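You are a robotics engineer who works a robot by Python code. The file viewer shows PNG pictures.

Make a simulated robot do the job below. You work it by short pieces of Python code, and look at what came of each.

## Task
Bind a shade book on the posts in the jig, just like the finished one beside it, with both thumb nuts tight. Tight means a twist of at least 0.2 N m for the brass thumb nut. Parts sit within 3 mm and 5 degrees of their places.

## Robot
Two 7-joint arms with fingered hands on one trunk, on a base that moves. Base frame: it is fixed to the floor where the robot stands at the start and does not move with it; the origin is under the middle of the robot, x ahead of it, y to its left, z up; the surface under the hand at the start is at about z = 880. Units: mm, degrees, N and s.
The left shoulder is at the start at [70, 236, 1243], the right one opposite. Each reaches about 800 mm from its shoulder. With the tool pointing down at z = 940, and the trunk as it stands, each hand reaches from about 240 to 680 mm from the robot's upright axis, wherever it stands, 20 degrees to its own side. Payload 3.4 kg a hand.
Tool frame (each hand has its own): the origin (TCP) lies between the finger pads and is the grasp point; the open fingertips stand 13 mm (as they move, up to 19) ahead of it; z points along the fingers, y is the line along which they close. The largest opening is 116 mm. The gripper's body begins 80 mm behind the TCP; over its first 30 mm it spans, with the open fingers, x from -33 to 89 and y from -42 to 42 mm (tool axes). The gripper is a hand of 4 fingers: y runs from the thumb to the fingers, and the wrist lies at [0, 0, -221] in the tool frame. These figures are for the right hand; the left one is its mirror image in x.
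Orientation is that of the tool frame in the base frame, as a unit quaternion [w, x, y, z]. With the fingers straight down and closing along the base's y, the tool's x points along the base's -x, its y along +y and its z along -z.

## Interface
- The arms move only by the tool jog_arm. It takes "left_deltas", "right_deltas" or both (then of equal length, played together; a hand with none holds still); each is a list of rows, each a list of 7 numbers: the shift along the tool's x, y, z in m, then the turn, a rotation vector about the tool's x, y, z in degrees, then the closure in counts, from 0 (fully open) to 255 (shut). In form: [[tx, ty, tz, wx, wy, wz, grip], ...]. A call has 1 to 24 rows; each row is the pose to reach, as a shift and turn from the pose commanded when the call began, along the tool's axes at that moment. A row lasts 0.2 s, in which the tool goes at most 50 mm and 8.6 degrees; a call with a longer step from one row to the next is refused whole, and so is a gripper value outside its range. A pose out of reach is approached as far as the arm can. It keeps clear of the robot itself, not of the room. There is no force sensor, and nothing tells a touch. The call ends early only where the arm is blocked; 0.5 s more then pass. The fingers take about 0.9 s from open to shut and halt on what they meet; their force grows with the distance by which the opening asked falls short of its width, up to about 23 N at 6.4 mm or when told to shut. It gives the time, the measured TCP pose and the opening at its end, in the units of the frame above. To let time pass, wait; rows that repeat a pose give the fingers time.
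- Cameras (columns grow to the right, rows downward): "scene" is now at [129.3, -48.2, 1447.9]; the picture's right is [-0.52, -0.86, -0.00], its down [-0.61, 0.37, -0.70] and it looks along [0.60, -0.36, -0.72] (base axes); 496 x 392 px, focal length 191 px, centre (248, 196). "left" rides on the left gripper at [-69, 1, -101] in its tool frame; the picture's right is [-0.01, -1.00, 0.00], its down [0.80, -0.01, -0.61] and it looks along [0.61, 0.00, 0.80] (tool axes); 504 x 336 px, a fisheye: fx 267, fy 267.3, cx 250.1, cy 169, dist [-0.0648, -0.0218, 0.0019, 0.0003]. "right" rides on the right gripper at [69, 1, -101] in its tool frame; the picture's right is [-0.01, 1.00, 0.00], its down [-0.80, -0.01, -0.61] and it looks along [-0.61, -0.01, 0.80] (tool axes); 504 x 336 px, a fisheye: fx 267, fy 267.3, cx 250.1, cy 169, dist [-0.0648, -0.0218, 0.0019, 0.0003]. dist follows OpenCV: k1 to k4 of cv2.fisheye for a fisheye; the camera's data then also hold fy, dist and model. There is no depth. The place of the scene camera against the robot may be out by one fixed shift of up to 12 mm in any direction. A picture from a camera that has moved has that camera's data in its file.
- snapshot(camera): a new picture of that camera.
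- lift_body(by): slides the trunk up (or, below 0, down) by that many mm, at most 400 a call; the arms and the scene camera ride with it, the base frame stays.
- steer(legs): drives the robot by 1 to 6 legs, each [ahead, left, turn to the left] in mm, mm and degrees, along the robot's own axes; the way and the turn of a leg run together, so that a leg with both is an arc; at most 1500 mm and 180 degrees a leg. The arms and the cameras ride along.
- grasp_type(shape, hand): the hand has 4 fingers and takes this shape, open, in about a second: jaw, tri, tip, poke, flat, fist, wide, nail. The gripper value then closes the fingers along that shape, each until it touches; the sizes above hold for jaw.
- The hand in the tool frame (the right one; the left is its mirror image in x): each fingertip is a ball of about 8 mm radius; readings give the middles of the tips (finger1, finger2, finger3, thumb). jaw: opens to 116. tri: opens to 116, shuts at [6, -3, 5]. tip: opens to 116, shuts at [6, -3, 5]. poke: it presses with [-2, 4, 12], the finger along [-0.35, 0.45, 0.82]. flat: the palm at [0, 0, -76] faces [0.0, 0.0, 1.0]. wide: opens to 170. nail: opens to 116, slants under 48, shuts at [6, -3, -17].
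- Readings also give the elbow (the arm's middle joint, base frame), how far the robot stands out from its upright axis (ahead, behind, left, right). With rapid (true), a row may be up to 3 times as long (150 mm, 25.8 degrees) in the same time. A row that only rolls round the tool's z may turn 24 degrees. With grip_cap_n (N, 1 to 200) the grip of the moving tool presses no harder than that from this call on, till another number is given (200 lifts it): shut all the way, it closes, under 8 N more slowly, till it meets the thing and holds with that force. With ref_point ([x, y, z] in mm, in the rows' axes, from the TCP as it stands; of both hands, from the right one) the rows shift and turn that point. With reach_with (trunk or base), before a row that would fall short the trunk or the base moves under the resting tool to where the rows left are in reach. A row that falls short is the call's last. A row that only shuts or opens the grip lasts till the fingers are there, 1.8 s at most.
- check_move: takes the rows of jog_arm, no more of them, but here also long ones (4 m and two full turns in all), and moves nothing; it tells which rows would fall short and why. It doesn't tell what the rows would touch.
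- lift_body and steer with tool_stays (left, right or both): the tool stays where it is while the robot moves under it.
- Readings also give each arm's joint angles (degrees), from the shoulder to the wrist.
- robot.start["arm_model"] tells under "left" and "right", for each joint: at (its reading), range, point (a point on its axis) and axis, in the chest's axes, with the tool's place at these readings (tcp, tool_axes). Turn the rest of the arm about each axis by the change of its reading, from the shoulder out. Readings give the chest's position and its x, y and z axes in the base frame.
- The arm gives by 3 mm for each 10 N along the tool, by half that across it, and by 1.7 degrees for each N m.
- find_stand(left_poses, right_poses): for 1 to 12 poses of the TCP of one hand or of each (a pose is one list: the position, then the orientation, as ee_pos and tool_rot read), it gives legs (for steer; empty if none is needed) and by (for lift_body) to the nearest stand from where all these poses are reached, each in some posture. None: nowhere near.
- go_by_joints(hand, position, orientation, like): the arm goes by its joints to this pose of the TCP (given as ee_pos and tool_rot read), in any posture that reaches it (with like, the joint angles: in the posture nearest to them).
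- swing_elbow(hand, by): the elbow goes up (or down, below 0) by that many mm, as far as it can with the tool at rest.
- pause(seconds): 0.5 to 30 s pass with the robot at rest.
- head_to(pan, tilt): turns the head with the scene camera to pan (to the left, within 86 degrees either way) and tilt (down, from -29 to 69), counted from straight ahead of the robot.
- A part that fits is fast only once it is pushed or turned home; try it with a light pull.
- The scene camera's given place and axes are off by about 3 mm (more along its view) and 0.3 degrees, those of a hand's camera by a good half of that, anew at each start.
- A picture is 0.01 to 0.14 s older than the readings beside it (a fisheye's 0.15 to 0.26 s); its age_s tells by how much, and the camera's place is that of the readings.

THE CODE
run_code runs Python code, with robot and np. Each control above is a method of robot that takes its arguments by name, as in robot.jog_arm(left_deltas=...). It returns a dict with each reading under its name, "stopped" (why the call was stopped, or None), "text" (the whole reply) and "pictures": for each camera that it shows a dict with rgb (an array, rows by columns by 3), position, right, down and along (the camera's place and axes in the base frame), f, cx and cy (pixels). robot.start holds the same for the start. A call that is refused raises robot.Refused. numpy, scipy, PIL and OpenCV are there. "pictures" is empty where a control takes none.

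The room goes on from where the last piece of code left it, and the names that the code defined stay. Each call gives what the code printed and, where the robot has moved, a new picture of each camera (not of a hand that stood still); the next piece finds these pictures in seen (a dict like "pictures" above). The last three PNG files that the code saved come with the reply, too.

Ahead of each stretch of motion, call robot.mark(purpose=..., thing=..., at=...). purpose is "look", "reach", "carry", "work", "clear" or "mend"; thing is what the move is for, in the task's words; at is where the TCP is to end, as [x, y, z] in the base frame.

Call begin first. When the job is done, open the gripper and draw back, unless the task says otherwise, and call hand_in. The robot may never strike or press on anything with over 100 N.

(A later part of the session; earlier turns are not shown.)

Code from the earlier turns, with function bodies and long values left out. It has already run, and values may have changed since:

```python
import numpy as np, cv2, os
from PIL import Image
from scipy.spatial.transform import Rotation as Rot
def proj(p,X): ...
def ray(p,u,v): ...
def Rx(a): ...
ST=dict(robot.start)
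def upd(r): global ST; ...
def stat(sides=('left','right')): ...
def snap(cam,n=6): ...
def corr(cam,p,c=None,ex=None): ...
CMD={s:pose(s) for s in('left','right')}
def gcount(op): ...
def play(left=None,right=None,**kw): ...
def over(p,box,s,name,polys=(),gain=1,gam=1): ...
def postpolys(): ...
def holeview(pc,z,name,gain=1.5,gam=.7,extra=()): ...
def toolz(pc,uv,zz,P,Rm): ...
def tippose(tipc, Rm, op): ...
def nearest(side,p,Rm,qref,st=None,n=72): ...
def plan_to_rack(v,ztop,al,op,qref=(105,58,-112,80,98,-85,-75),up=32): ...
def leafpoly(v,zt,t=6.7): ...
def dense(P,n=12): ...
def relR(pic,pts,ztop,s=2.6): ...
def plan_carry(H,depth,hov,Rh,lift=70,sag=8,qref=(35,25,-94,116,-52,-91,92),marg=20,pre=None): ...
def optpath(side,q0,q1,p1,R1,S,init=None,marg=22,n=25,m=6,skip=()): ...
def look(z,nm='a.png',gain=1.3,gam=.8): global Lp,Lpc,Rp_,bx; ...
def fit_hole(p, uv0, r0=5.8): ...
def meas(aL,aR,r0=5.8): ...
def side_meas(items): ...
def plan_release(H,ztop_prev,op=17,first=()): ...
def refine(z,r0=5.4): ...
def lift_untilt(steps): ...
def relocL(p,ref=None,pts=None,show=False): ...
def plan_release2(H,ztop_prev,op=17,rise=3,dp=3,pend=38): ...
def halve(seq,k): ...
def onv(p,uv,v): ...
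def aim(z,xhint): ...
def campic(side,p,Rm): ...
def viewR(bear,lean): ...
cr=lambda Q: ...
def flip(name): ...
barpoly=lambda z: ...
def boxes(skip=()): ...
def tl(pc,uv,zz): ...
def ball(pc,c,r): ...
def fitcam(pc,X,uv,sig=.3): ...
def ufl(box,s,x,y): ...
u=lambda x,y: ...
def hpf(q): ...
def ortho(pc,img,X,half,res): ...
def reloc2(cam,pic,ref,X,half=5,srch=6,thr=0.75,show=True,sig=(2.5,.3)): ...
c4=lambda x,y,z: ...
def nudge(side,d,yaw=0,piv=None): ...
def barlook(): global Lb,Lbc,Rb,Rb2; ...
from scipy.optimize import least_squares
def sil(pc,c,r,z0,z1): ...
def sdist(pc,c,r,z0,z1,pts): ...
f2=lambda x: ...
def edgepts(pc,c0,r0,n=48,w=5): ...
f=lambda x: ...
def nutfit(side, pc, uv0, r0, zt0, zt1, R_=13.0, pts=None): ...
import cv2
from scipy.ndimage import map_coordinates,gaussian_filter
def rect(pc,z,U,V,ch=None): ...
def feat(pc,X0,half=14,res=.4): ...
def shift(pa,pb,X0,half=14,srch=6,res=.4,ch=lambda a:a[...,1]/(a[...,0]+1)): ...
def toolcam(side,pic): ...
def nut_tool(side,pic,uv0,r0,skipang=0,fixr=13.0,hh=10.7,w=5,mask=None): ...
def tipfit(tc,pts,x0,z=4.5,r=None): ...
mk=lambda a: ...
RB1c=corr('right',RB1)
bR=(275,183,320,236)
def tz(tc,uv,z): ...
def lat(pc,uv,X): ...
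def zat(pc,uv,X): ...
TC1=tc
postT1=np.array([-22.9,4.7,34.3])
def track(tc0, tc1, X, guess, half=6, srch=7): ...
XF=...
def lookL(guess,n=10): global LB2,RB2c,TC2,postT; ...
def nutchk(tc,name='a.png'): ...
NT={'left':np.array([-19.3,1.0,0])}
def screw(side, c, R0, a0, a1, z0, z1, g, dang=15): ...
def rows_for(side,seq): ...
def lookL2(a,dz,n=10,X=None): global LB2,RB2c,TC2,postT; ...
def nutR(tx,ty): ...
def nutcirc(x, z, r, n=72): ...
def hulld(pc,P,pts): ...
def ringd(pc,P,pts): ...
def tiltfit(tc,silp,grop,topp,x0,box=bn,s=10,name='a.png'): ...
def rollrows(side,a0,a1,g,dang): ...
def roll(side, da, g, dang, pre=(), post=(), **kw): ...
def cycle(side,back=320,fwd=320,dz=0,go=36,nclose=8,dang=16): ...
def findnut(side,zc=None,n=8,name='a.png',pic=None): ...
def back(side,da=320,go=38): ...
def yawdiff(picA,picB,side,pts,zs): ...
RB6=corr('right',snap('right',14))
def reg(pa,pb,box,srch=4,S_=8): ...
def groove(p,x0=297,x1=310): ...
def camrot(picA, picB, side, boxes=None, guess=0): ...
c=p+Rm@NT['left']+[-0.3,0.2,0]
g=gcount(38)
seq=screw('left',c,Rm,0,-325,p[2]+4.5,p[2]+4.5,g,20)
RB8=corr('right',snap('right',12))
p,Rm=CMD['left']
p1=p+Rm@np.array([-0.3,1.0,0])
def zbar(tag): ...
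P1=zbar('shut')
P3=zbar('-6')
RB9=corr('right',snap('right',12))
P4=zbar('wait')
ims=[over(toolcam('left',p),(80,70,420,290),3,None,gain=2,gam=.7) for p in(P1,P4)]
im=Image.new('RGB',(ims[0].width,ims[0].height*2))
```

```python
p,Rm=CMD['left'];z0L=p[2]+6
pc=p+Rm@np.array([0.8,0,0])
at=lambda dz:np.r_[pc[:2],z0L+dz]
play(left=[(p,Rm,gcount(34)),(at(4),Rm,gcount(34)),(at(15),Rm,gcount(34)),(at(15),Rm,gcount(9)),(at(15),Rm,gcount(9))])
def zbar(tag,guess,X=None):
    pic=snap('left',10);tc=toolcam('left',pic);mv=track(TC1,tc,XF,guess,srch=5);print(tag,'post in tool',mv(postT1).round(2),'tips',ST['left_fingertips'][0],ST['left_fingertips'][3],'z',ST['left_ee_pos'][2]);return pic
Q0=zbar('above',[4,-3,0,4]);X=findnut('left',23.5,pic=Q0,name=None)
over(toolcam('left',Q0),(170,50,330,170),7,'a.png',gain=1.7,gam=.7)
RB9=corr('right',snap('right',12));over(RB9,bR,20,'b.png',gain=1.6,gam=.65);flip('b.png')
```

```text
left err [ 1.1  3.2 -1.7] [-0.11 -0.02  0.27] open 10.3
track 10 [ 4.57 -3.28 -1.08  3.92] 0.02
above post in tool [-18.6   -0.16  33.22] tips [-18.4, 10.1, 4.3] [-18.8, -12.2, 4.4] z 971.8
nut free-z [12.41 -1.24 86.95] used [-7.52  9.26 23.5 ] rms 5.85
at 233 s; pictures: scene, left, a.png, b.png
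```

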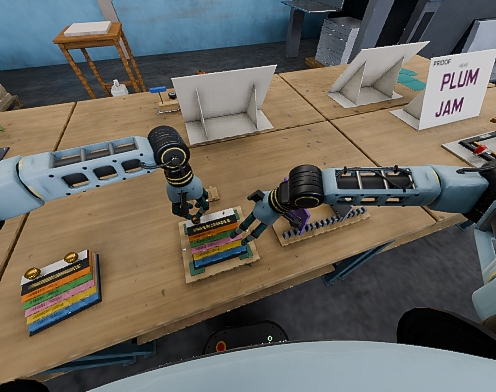

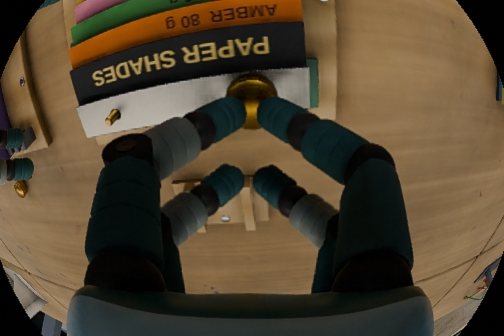

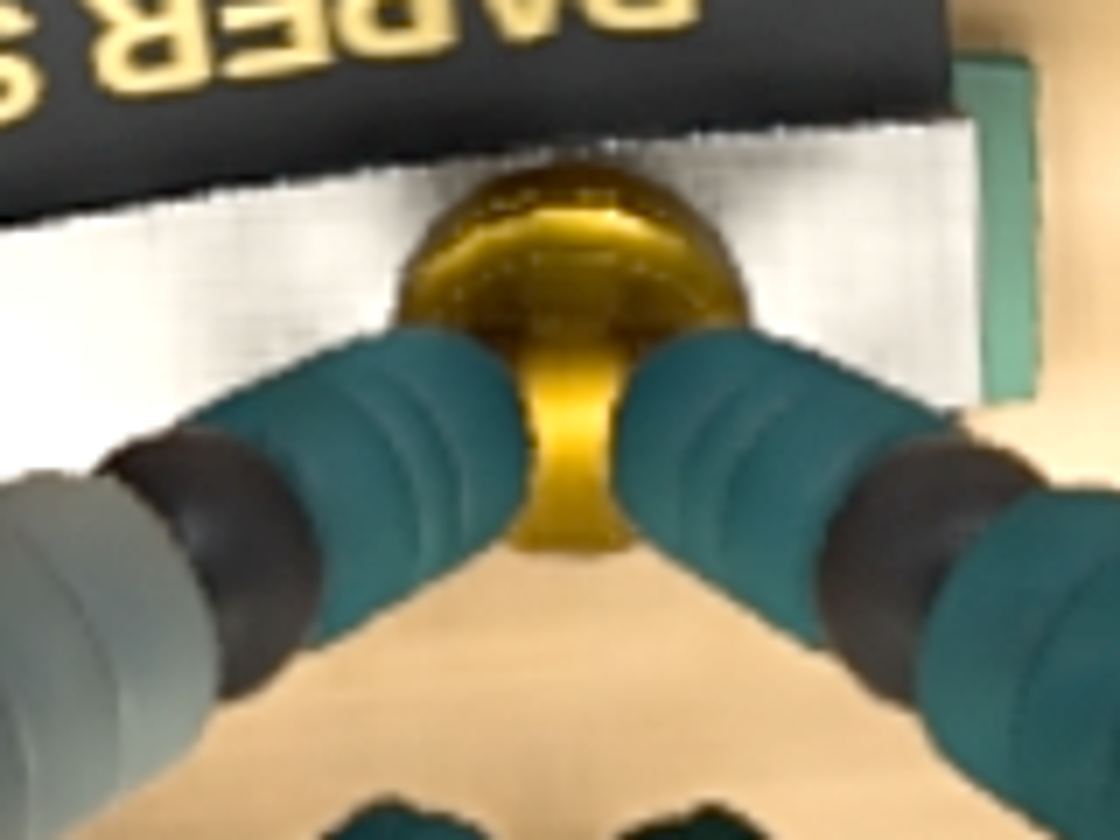

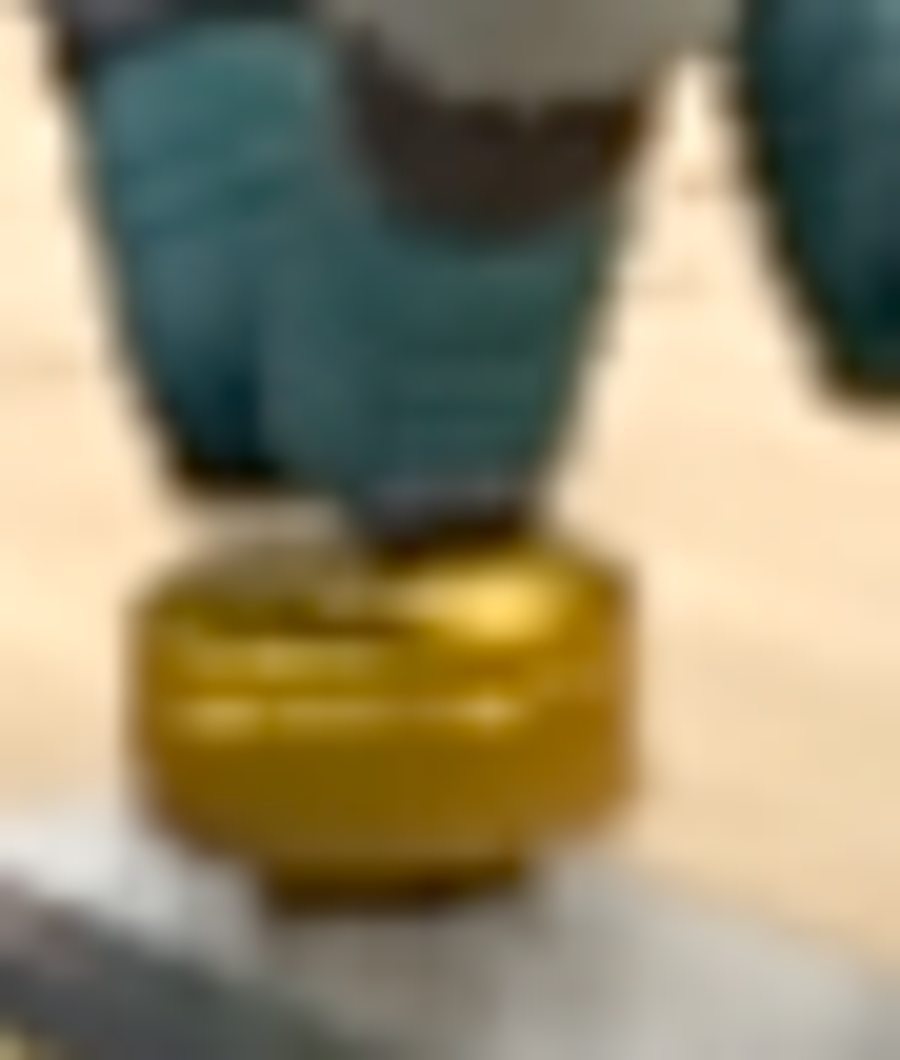

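```python
g=gcount(9);Q=[]
for dz in(10,6,2):
    play(left=[(at(dz+2),Rm,g),(at(dz),Rm,g),(at(dz),Rm,g)]);Q.append(zbar('dz %d free %.1f'%(dz,18.2+dz),[4.5,-3.2,(dz-15)*.6-1,4]))
over(toolcam('left',Q[-1]),(150,50,350,200),5.5,'a.png',gain=1.7,gam=.7)
RB9=corr('right',snap('right',12));over(RB9,bR,20,'b.png',gain=1.6,gam=.65);flip('b.png');print(reg(RB1c,RB9,(312,172,334,188)))
```

```text
left err [0.  2.8 1.4] [-0.02  0.11  0.27] open 10.1
track 10 [ 4.04 -2.8  -3.35  3.94] 0.02
dz 10 free 28.2 post in tool [-19.13   0.31  30.95] tips [-18.8, 13.0, 4.0] [-18.8, -12.2, 4.4] z 969.9
left err [-0.1  2.6  5.2] [0.08 0.24 0.02] open 10.1
track 10 [ 4.33 -2.89 -3.65  3.96] 0.03
dz 6 free 24.2 post in tool [-18.84   0.22  30.65] tips [-18.8, 13.0, 4.0] [-17.6, -11.7, 4.3] z 969.7
left err [-0.1  2.6  8.9] [0.07 0.36 0.02] open 10.0
track 10 [ 4.38 -2.87 -3.8   3.94] 0.02
dz 2 free 20.2 post in tool [-18.79   0.24  30.5 ] tips [-18.8, 13.0, 4.0] [-17.6, -11.7, 4.3] z 969.4
(np.float64(0.125), np.float64(0.125), 0.98)
at 236 s; pictures: scene, a.png, b.png
```

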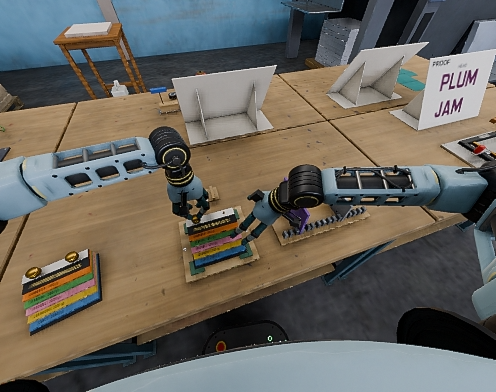

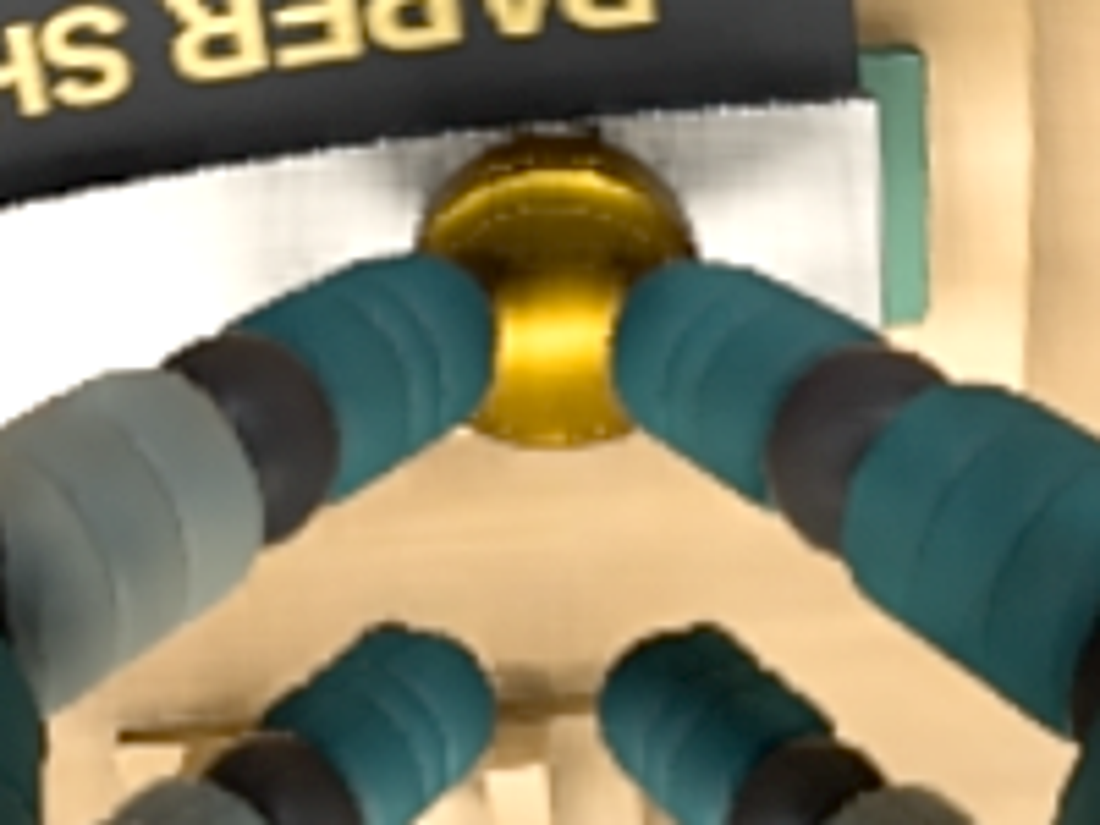

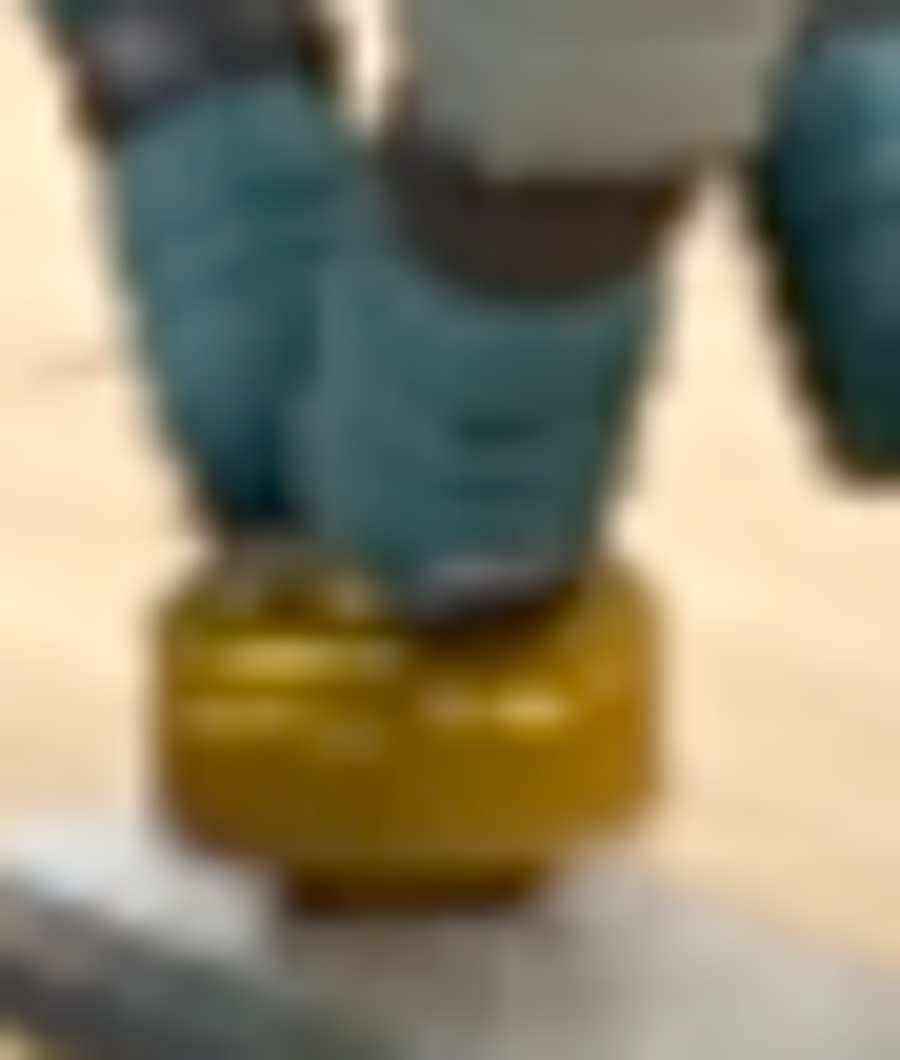

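```python
p,Rm=CMD['left'];NT['left']=np.array([-19.0,0.2,0]);c=p+Rm@NT['left']
play(left=screw('left',c,Rm,0,12,p[2],p[2],g,1.5));print(ST['left_joint angles'])
Q1=zbar('tw',[4.5,-8,-4,-8])
play(left=screw('left',c,Rm,12,24,p[2],p[2],g,1.5));print(ST['left_joint angles'])
Q2=zbar('tw2',[3,-12,-4,-20])
RB9=corr('right',snap('right',12));over(RB9,bR,20,'b.png',gain=1.6,gam=.65);flip('b.png');print(reg(RB1c,RB9,(312,172,334,188)),reg(RB1c,RB9,(238,166,256,186)))
```

```text
left err [2.5 3.1 7.5] [0.45 0.36 0.3 ] open 9.3
[87.0, 33.2, -96.1, 99.9, -93.6, 83.3, 148.9]
track 10 [ 3.06 -6.98 -4.46 -7.74] 0.05
tw post in tool [-19.     0.76  29.84] tips [-18.8, 12.8, 5.1] [-19.1, -13.2, 5.3] z 968.0
left err [1.8 2.8 7.6] [ 0.34 -0.03  0.23] open 9.3
[87.0, 32.5, -96.2, 100.0, -93.9, 83.2, 137.6]
track 10 [  0.43 -11.9   -6.17 -19.87] 0.06
tw2 post in tool [-19.51   0.3   28.13] tips [-18.8, 12.8, 5.1] [-19.1, -13.2, 5.3] z 968.1
(np.float64(0.5), np.float64(0.375), 0.95) (np.float64(0.875), np.float64(0.625), 0.87)
at 240 s; pictures: scene, left, b.png
```

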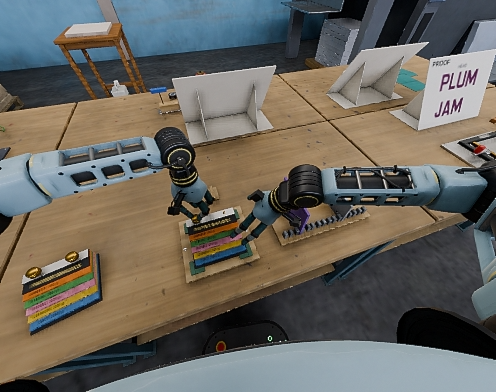

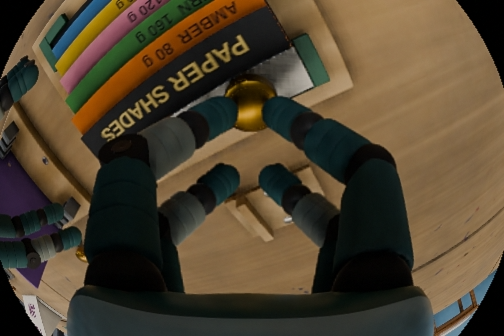

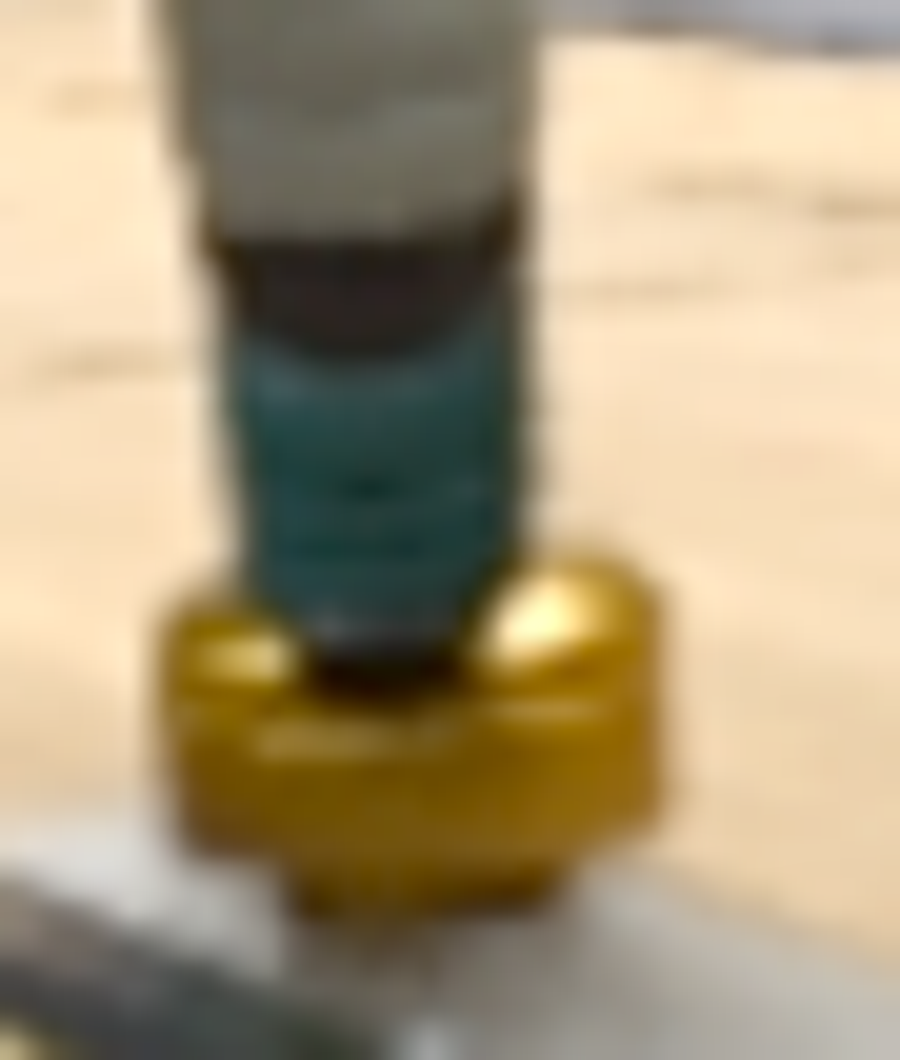

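```python
def pose6(side,picA,picB,X,guess,half=7,srch=4):
    # 6-dof move of fixed things X (tool frame of picA), from patches on level planes
    tA,tB=toolcam(side,picA),toolcam(side,picB);g0=tA['rgb'].astype(np.float32).mean(2);g1=tB['rgb'].astype(np.float32).mean(2);c=np.r_[NT[side][:2],0]
    app=lambda x,P:Rot.from_rotvec(np.radians(x[3:])).apply(P-c)+c+x[:3];x=np.array(guess,float)
    for it in range(2):
        obs=[]
        for P in X:
            res=np.linalg.norm(P-tA['position'])/267*.7;sr=int(srch/res*(1 if it==0 else .5))+2;h=int(half/.7)
            def patch(tc,g,n,f):
                a=np.arange(-n,n+1)*res;A,Bv=np.meshgrid(a,a,indexing='ij');uv=proj(tc,f(np.c_[P[0]+A.ravel(),P[1]+Bv.ravel(),np.full(A.size,P[2])]))
                return map_coordinates(g,[uv[:,1],uv[:,0]],order=1).reshape(A.shape).astype(np.float32)
            m=cv2.matchTemplate(patch(tB,g1,h+sr,lambda Q:app(x,Q)),patch(tA,g0,h,lambda Q:Q),cv2.TM_CCOEFF_NORMED);i,j=np.unravel_index(m.argmax(),m.shape)
            if m.max()<.85 or not(0<i<m.shape[0]-1 and 0<j<m.shape[1]-1): continue
            sub=lambda a,b,c_:.5*(a-c_)/(a-2*b+c_)
            d=(np.array([i+sub(*m[i-1:i+2,j]),j+sub(*m[i,j-1:j+2])])-sr)*res;obs.append((P,proj(tB,app(x,np.array([P+[*d,0]])))[0]))
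        Ps=np.array([o[0] for o in obs]);uv=np.array([o[1] for o in obs])
        o=least_squares(lambda x:np.r_[(proj(tB,app(x,Ps))-uv).ravel(),x[3:5]*.3],x,loss='cauchy',f_scale=.15);x=o.x
    print('  n',len(obs),'of',len(X),'scene move',x.round(2),'mad',np.median(np.abs(o.fun)).round(2));return x
def fixedpts(side,pic,zt,mask):
    t=toolcam(side,pic);gA=np.clip(t['rgb'].mean(2)*1.5,0,255).astype(np.uint8);pa=cv2.goodFeaturesToTrack(gA,40,.02,8,mask=mask).reshape(-1,2)
    return [tz(t,p,zt) for p in pa if ray(t,*p)[2]>.25]
p,Rm=CMD['left'];up=np.r_[p[:2],z0L+14]
play(left=[(np.r_[p[:2],z0L+8],Rm,g),(up,Rm,g),(up,Rm,gcount(5)),(up,Rm,gcount(5))]);print(ST['left_joint angles'])
Q3=zbar('up',[0.4,-12,-2,-20])
m=np.zeros((336,504),np.uint8);m[10:110,305:360]=255;m[170:240,285:335]=0;m[170:240,228:300]=0;m[60:230,8:75]=255;m[200:240,235:300]=255
Xf=fixedpts('left',Q2,28+50,m);x=pose6('left',Q2,Q3,Xf,[0,0,4,0,0,0])
over(toolcam('left',Q3),(150,50,350,200),5.5,'a.png',gain=1.7,gam=.7)
```

```text
left err [2.6 1.  0.2] [-0.13 -0.22  0.23] open 4.5
[87.4, 33.1, -95.7, 101.2, -93.8, 83.1, 138.2]
track 10 [ -0.19 -13.73  -1.93 -19.87] 0.02
up post in tool [-20.13  -1.53  32.37] tips [-18.9, 10.2, 4.6] [-18.6, -10.4, 4.1] z 972.7
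  n 29 of 40 scene move [-0.67 -1.92  3.78  0.35 -0.37 -0.07] mad 0.15
at 241 s; pictures: scene, left, a.png
```

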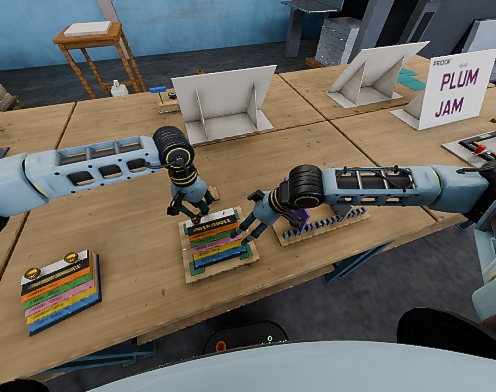

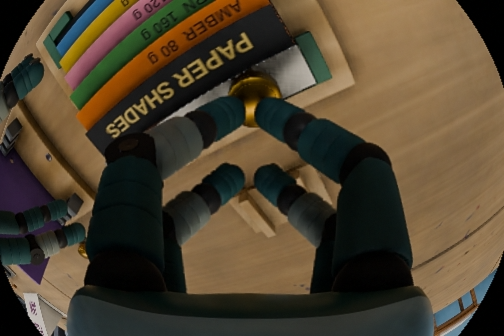

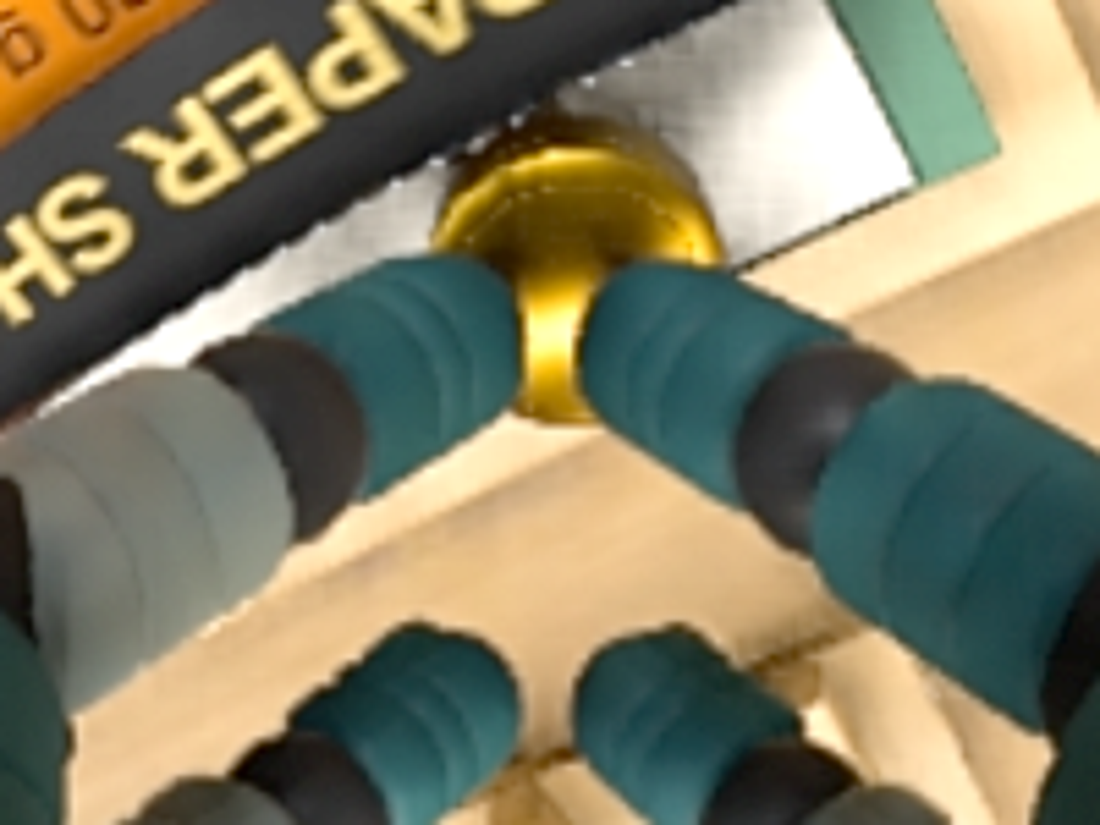

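```python
p,Rm=CMD['left'];pc=p+Rm@np.array([-1.1,-1.6,0]);g=gcount(14)
at=lambda dz:np.r_[pc[:2],z0L+dz]
play(left=[(at(14),Rm,g)]*2+[(at(12),Rm,g),(at(9),Rm,g),(at(6),Rm,g),(at(6),Rm,g)]);W0=zbar('dz 6 free 24.2',[1,-12,-7,-20])
play(left=[(at(4),Rm,g),(at(2),Rm,g),(at(0),Rm,g),(at(0),Rm,g)]);W1=zbar('dz 0 free 18.2',[1,-12,-10,-20])
print(ST['left_fingertips'])
over(toolcam('left',W1),(150,50,350,200),5.5,'a.png',gain=1.7,gam=.7)
RB9=corr('right',snap('right',12));over(RB9,bR,20,'b.png',gain=1.6,gam=.65);flip('b.png');print(reg(RB1c,RB9,(312,172,334,188)))
```

```text
left err [0.5 2.  3.7] [-0.13 -0.22  0.23] open 15.0
track 10 [  1.33 -11.74  -6.01 -19.83] 0.03
dz 6 free 24.2 post in tool [-18.62   0.45  28.29] tips [-18.9, 15.3, 3.9] [-17.9, -14.5, 4.2] z 968.2
left err [2.  1.7 7.1] [0.   0.   0.23] open 15.1
track 10 [  1.34 -11.63  -7.62 -19.86] 0.03
dz 0 free 18.2 post in tool [-18.6    0.57  26.68] tips [-18.9, 15.3, 3.9] [-18.8, -15.3, 3.8] z 965.6
[[-18.9, 15.3, 3.9], [19.5, 15.4, 5.2], [19.2, -14.8, 4.7], [-18.8, -15.3, 3.8]]
(np.float64(0.25), np.float64(0.125), 0.97)
at 243 s; pictures: scene, left, a.png, b.png
```

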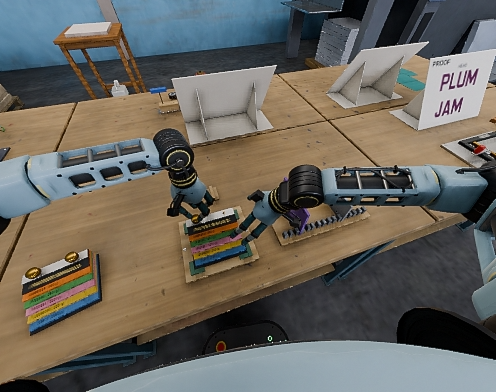

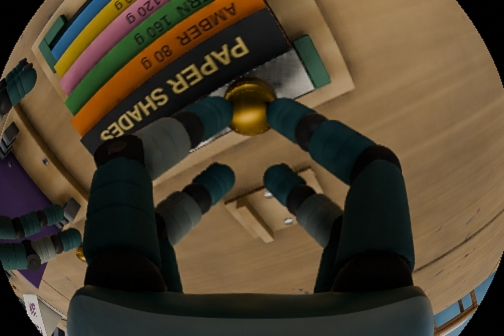

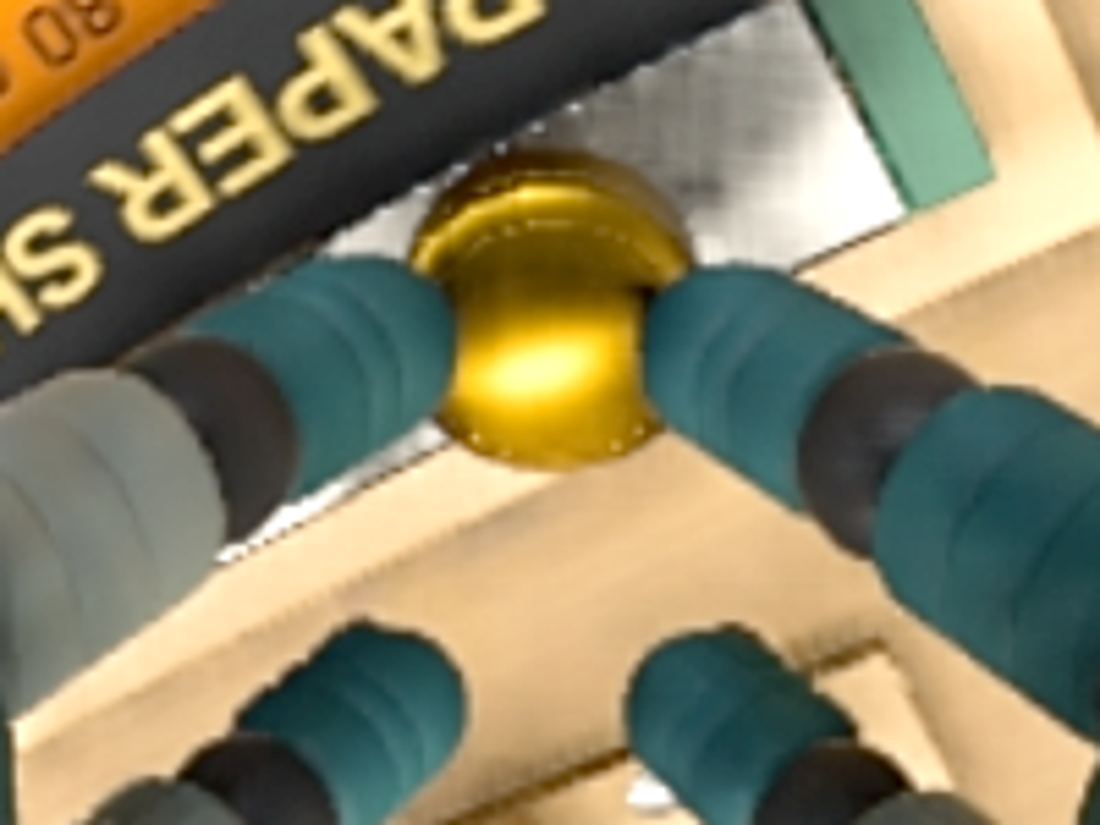

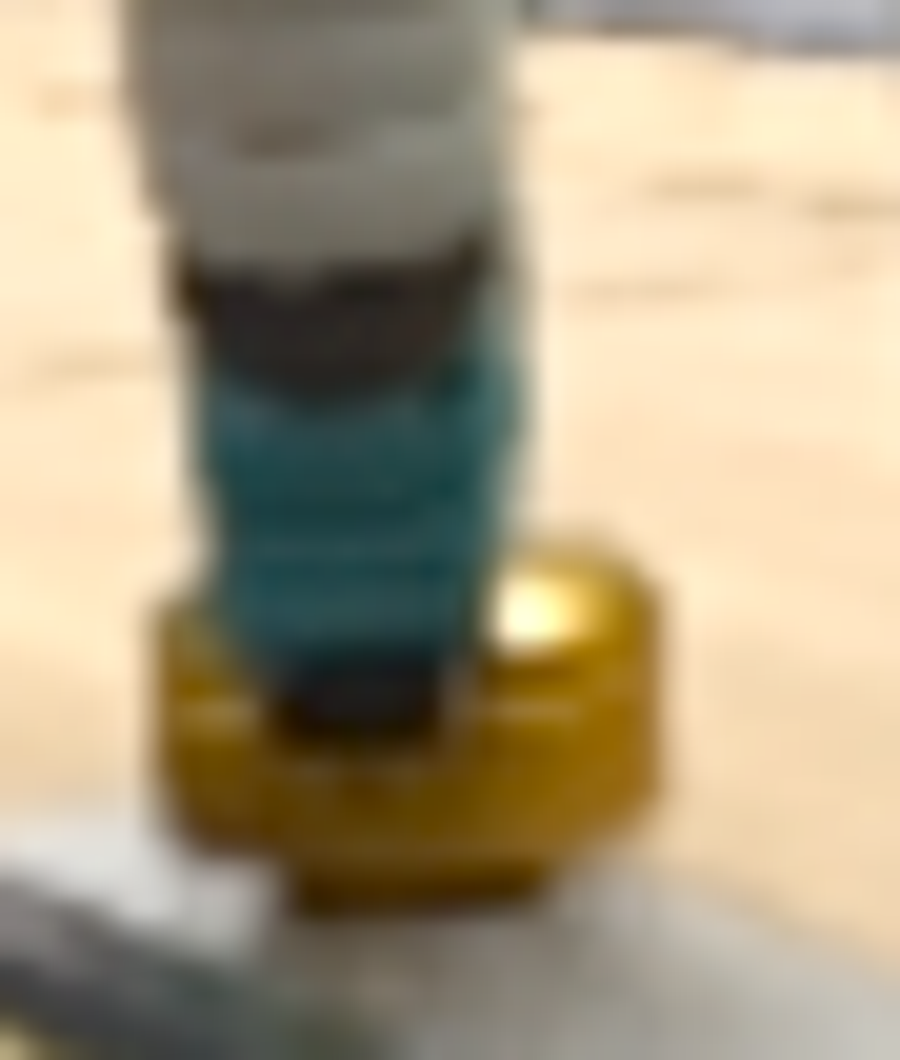

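```python
play(left=[(at(-2.5),Rm,g),(at(-5),Rm,g),(at(-7),Rm,g),(at(-7),Rm,g)]);W2=zbar('dz -7 free 11.2',[1,-12,-10,-20])
p,Rm=CMD['left'];c=p+Rm@NT['left'];RW=Rm
play(left=screw('left',c,RW,0,10,p[2],p[2],g,1.25));print(ST['left_joint angles'])
W3=zbar('tw 10',[-1,-16,-11,-30])
m=np.zeros((336,504),np.uint8);m[10:100,305:370]=255;m[60:230,8:75]=255;m[205:240,235:300]=255
Xf=fixedpts('left',W2,25+50,m);x=pose6('left',W2,W3,Xf,[0,0,-1,0,0,-10])
print(ST['left_fingertips'])
over(toolcam('left',W3),(150,50,350,200),5.5,'a.png',gain=1.7,gam=.7)
RB9=corr('right',snap('right',12));over(RB9,bR,20,'b.png',gain=1.6,gam=.65);flip('b.png');print(reg(RB1c,RB9,(312,172,334,188)),reg(RB1c,RB9,(238,166,256,186)))
```

```text
left err [ 0.3  1.5 13. ] [0.02 0.23 0.23] open 15.5
track 9 [  1.22 -11.87  -8.59 -19.98] 0.03
dz -7 free 11.2 post in tool [-18.7    0.38  25.71] tips [-18.9, 15.3, 3.9] [-18.8, -15.3, 3.8] z 964.5
left err [ 0.8  2.7 14. ] [ 0.32  0.53 -0.08] open 13.3
[86.5, 32.3, -96.1, 99.6, -93.8, 83.0, 127.2]
track 6 [ -0.74 -14.99  -8.34 -30.11] 0.02
tw 10 post in tool [-18.19   0.56  25.96] tips [-19.8, 14.2, 5.5] [-18.2, -15.4, 5.3] z 965.5
  n 15 of 40 scene move [  0.36   0.93  -0.15   0.01   0.29 -10.15] mad 0.06
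[[-19.8, 14.2, 5.5], [19.5, 15.4, 5.2], [19.2, -14.8, 4.7], [-18.2, -15.4, 5.3]]
(np.float64(1.125), np.float64(0.5), 0.94) (np.float64(1.375), np.float64(0.5), 0.9)
at 246 s; pictures: scene, left, a.png, b.png
```

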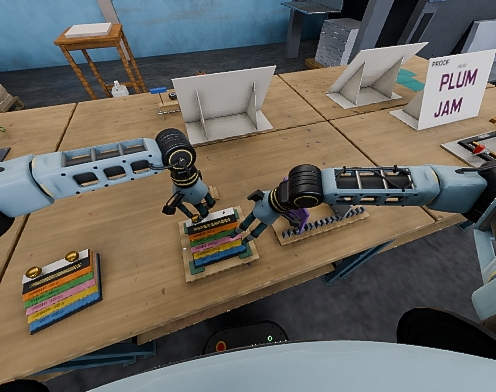

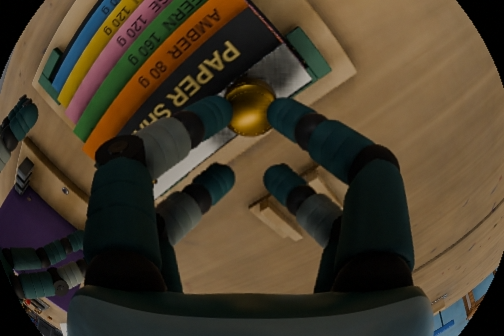

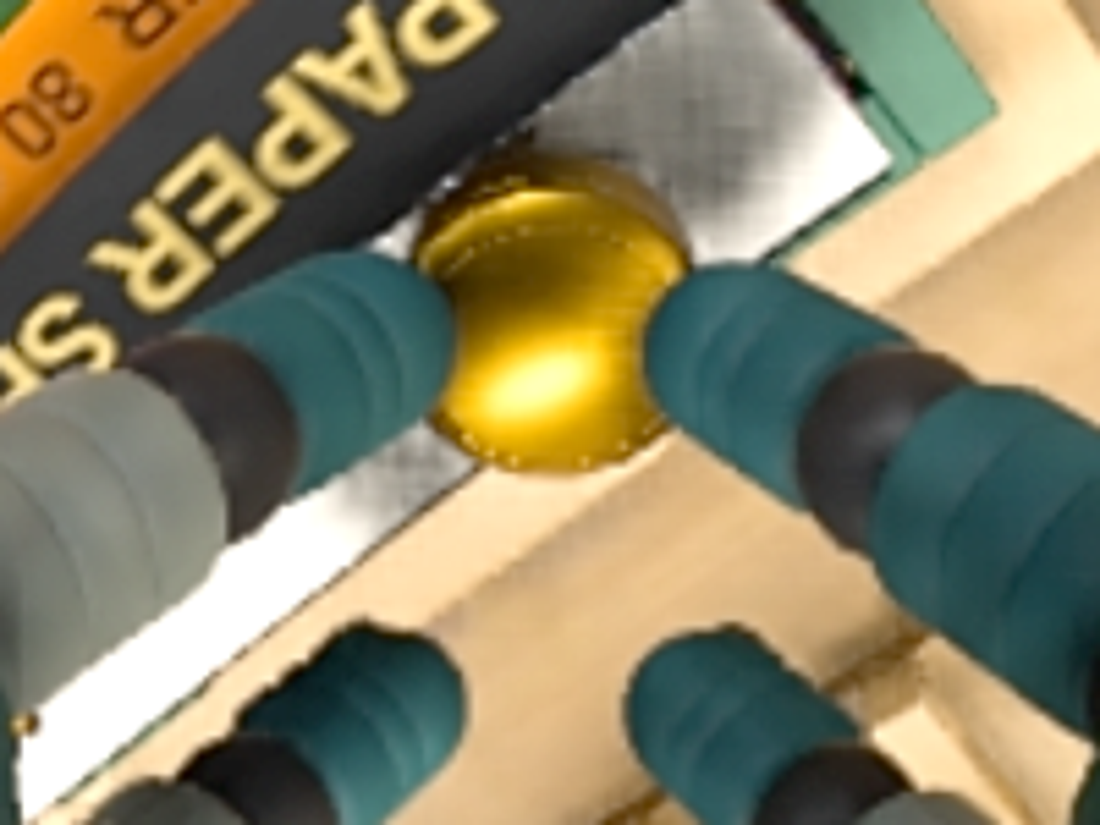

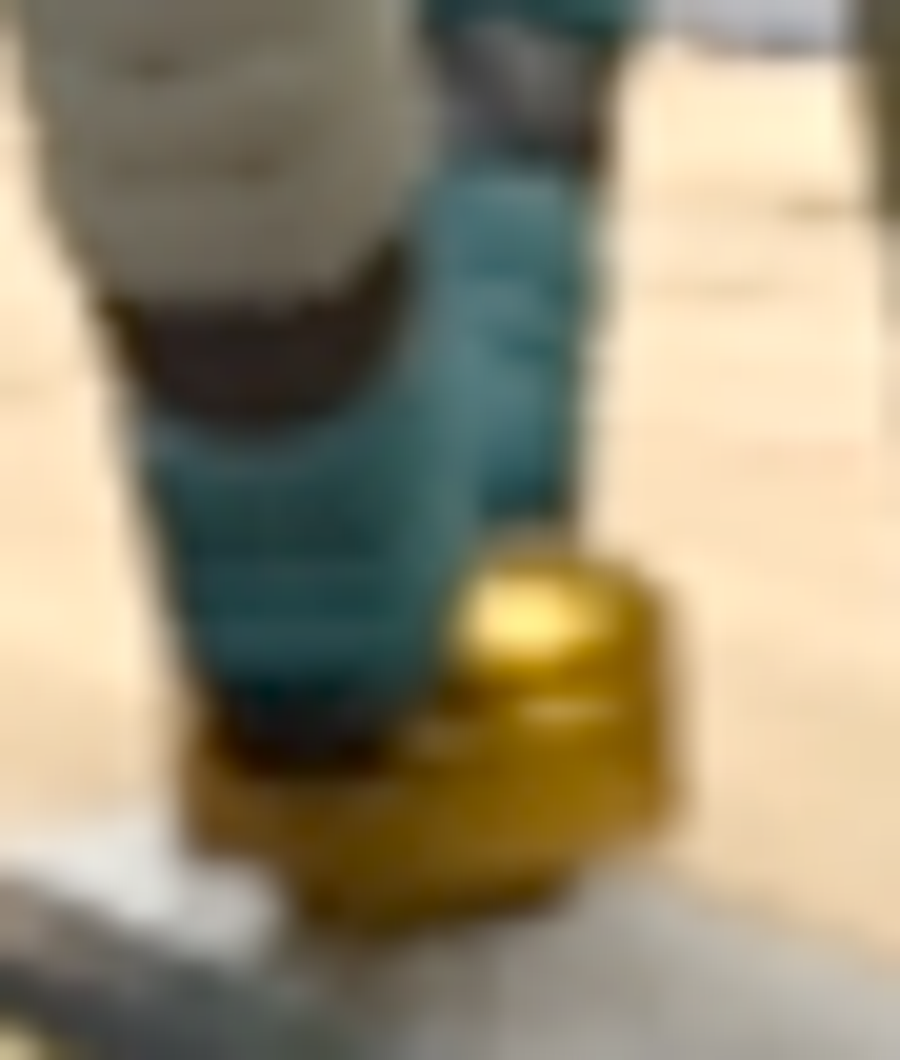

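```python
def where(tag,a,z):
    pic=snap('left',10);tc=toolcam('left',pic);R_=Rot.from_rotvec(np.radians([0,0,-a]));t=np.array([-19.0,.3,z])-R_.apply(postT1)
    try:
        mv=track(TC1,tc,XF,[*t,-a],srch=5);print(tag,'post in tool',mv(postT1).round(2),'tips',ST['left_fingertips'][0],ST['left_fingertips'][3],'z',ST['left_ee_pos'][2])
    except Exception as e: print('no track',e)
    return pic
zc=CMD['left'][0][2]
play(left=screw('left',c,RW,10,60,zc,zc,g,6.3));print(ST['left_joint angles']);W4=where('60',80,25.7)
RB9=corr('right',snap('right',12));over(RB9,bR,20,'b.png',gain=1.6,gam=.65);flip('b.png');print(reg(RB1c,RB9,(312,172,334,188)))
over(toolcam('left',W4),(150,50,350,200),5.5,'a.png',gain=1.7,gam=.7)
```

```text
left err [ 2.6  2.9 13.2] [ 0.75 -0.93  0.48] open 12.9
[87.7, 31.3, -98.0, 102.6, -94.9, 82.2, 81.9]
track 2 [-18.64 -23.02  -9.65 -78.98] 0.0
60 post in tool [-18.41   0.36  24.65] tips [-19.8, 14.2, 5.5] [-18.2, -15.4, 5.3] z 964.7
(np.float64(0.75), np.float64(0.375), 0.93)
at 249 s; pictures: scene, left, b.png, a.png
```

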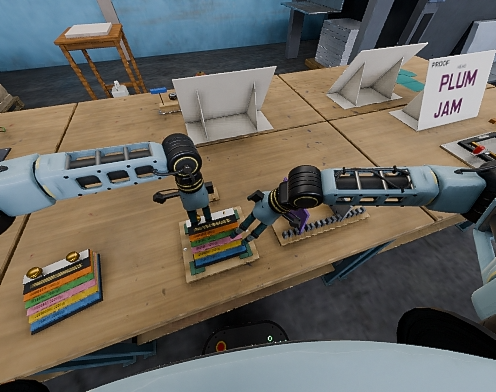

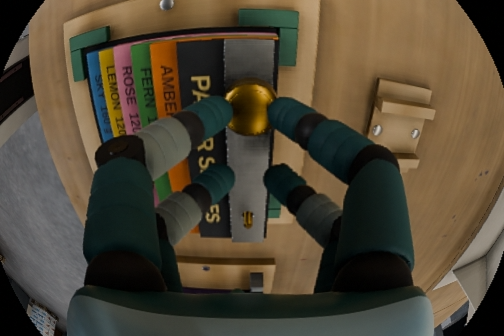

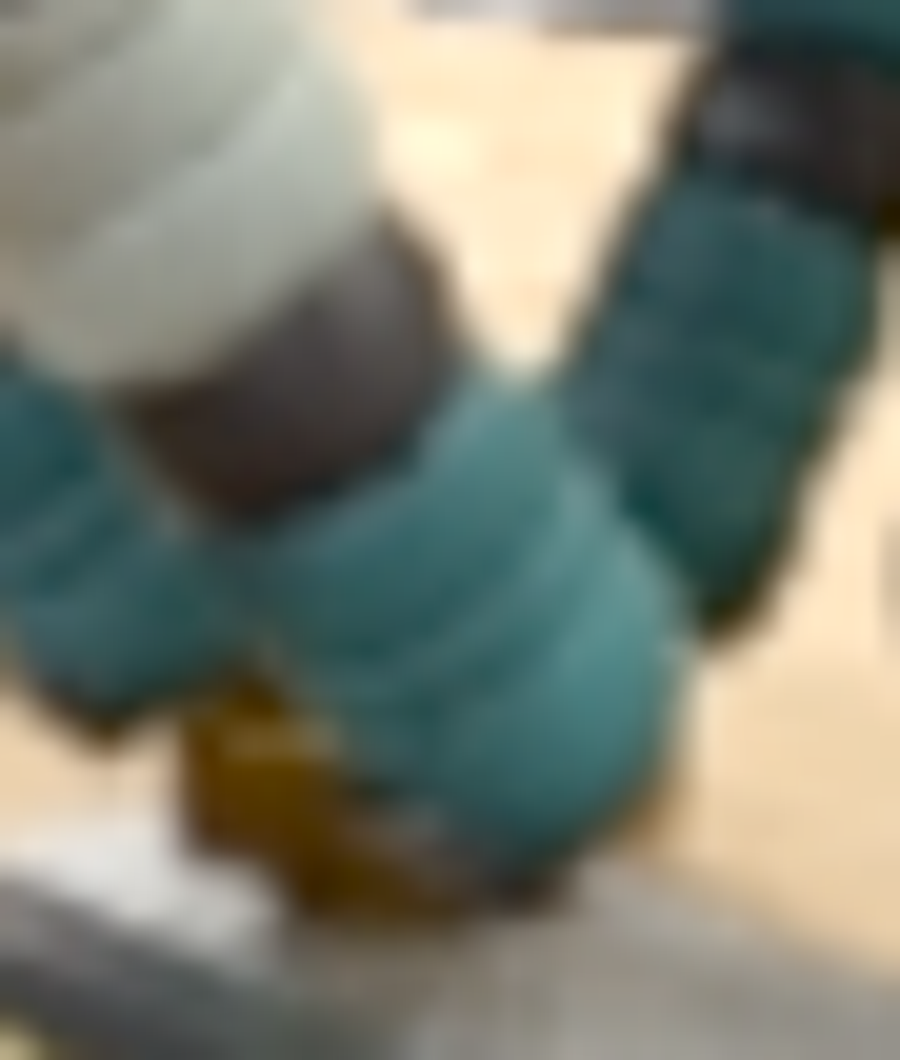

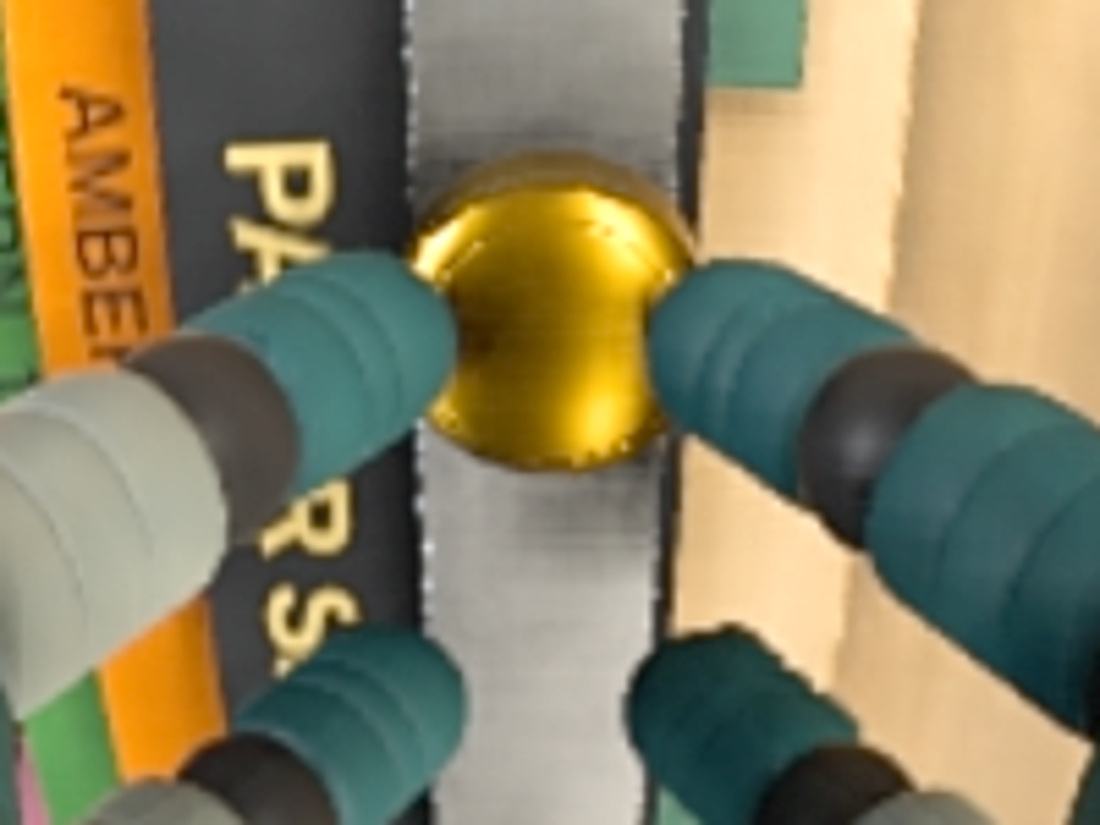

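```python
p,Rm=CMD['left'];at=lambda dz:np.r_[p[:2],z0L+dz]
print(ST['left_joint angles'])
play(left=[(at(0),Rm,g),(at(7),Rm,g),(at(13),Rm,g),(at(13),Rm,gcount(36)),(at(13),Rm,gcount(36))]);print(ST['left_joint angles'])
W5=where('up',80,31)
m=np.zeros((336,504),np.uint8);m[5:70,240:330]=255;m[70:185,365:445]=255;m[20:90,55:90]=255;m[255:290,195:290]=255;m[0:14,150:180]=255
Xf=fixedpts('left',W4,24.7+48,m);x=pose6('left',W4,W5,Xf,[0,0,6,0,0,0],srch=5)
RB9=corr('right',snap('right',12));over(RB9,bR,20,'b.png',gain=1.6,gam=.65);flip('b.png');print(reg(RB1c,RB9,(312,172,334,188)))
over(toolcam('left',W5),(150,50,350,200),5.5,'a.png',gain=1.7,gam=.7)
```

```text
[87.7, 31.3, -98.0, 102.6, -94.9, 82.2, 81.9]
left err [ 0.2 -0.7 -2.1] [-0.22 -0.12  0.48] open 36.1
[88.1, 32.1, -97.1, 104.0, -93.9, 82.4, 82.2]
track 6 [-21.11 -24.42  -1.86 -79.72] 0.07
up post in tool [-20.57  -1.05  32.44] tips [-19.0, 26.6, 4.9] [-19.0, -26.3, 4.8] z 969.4
  n 33 of 40 scene move [-1.93 -1.25  6.43  0.61 -1.11 -0.58] mad 0.1
(np.float64(-0.625), np.float64(0.625), 0.94)
at 250 s; pictures: scene, left, b.png, a.png
```

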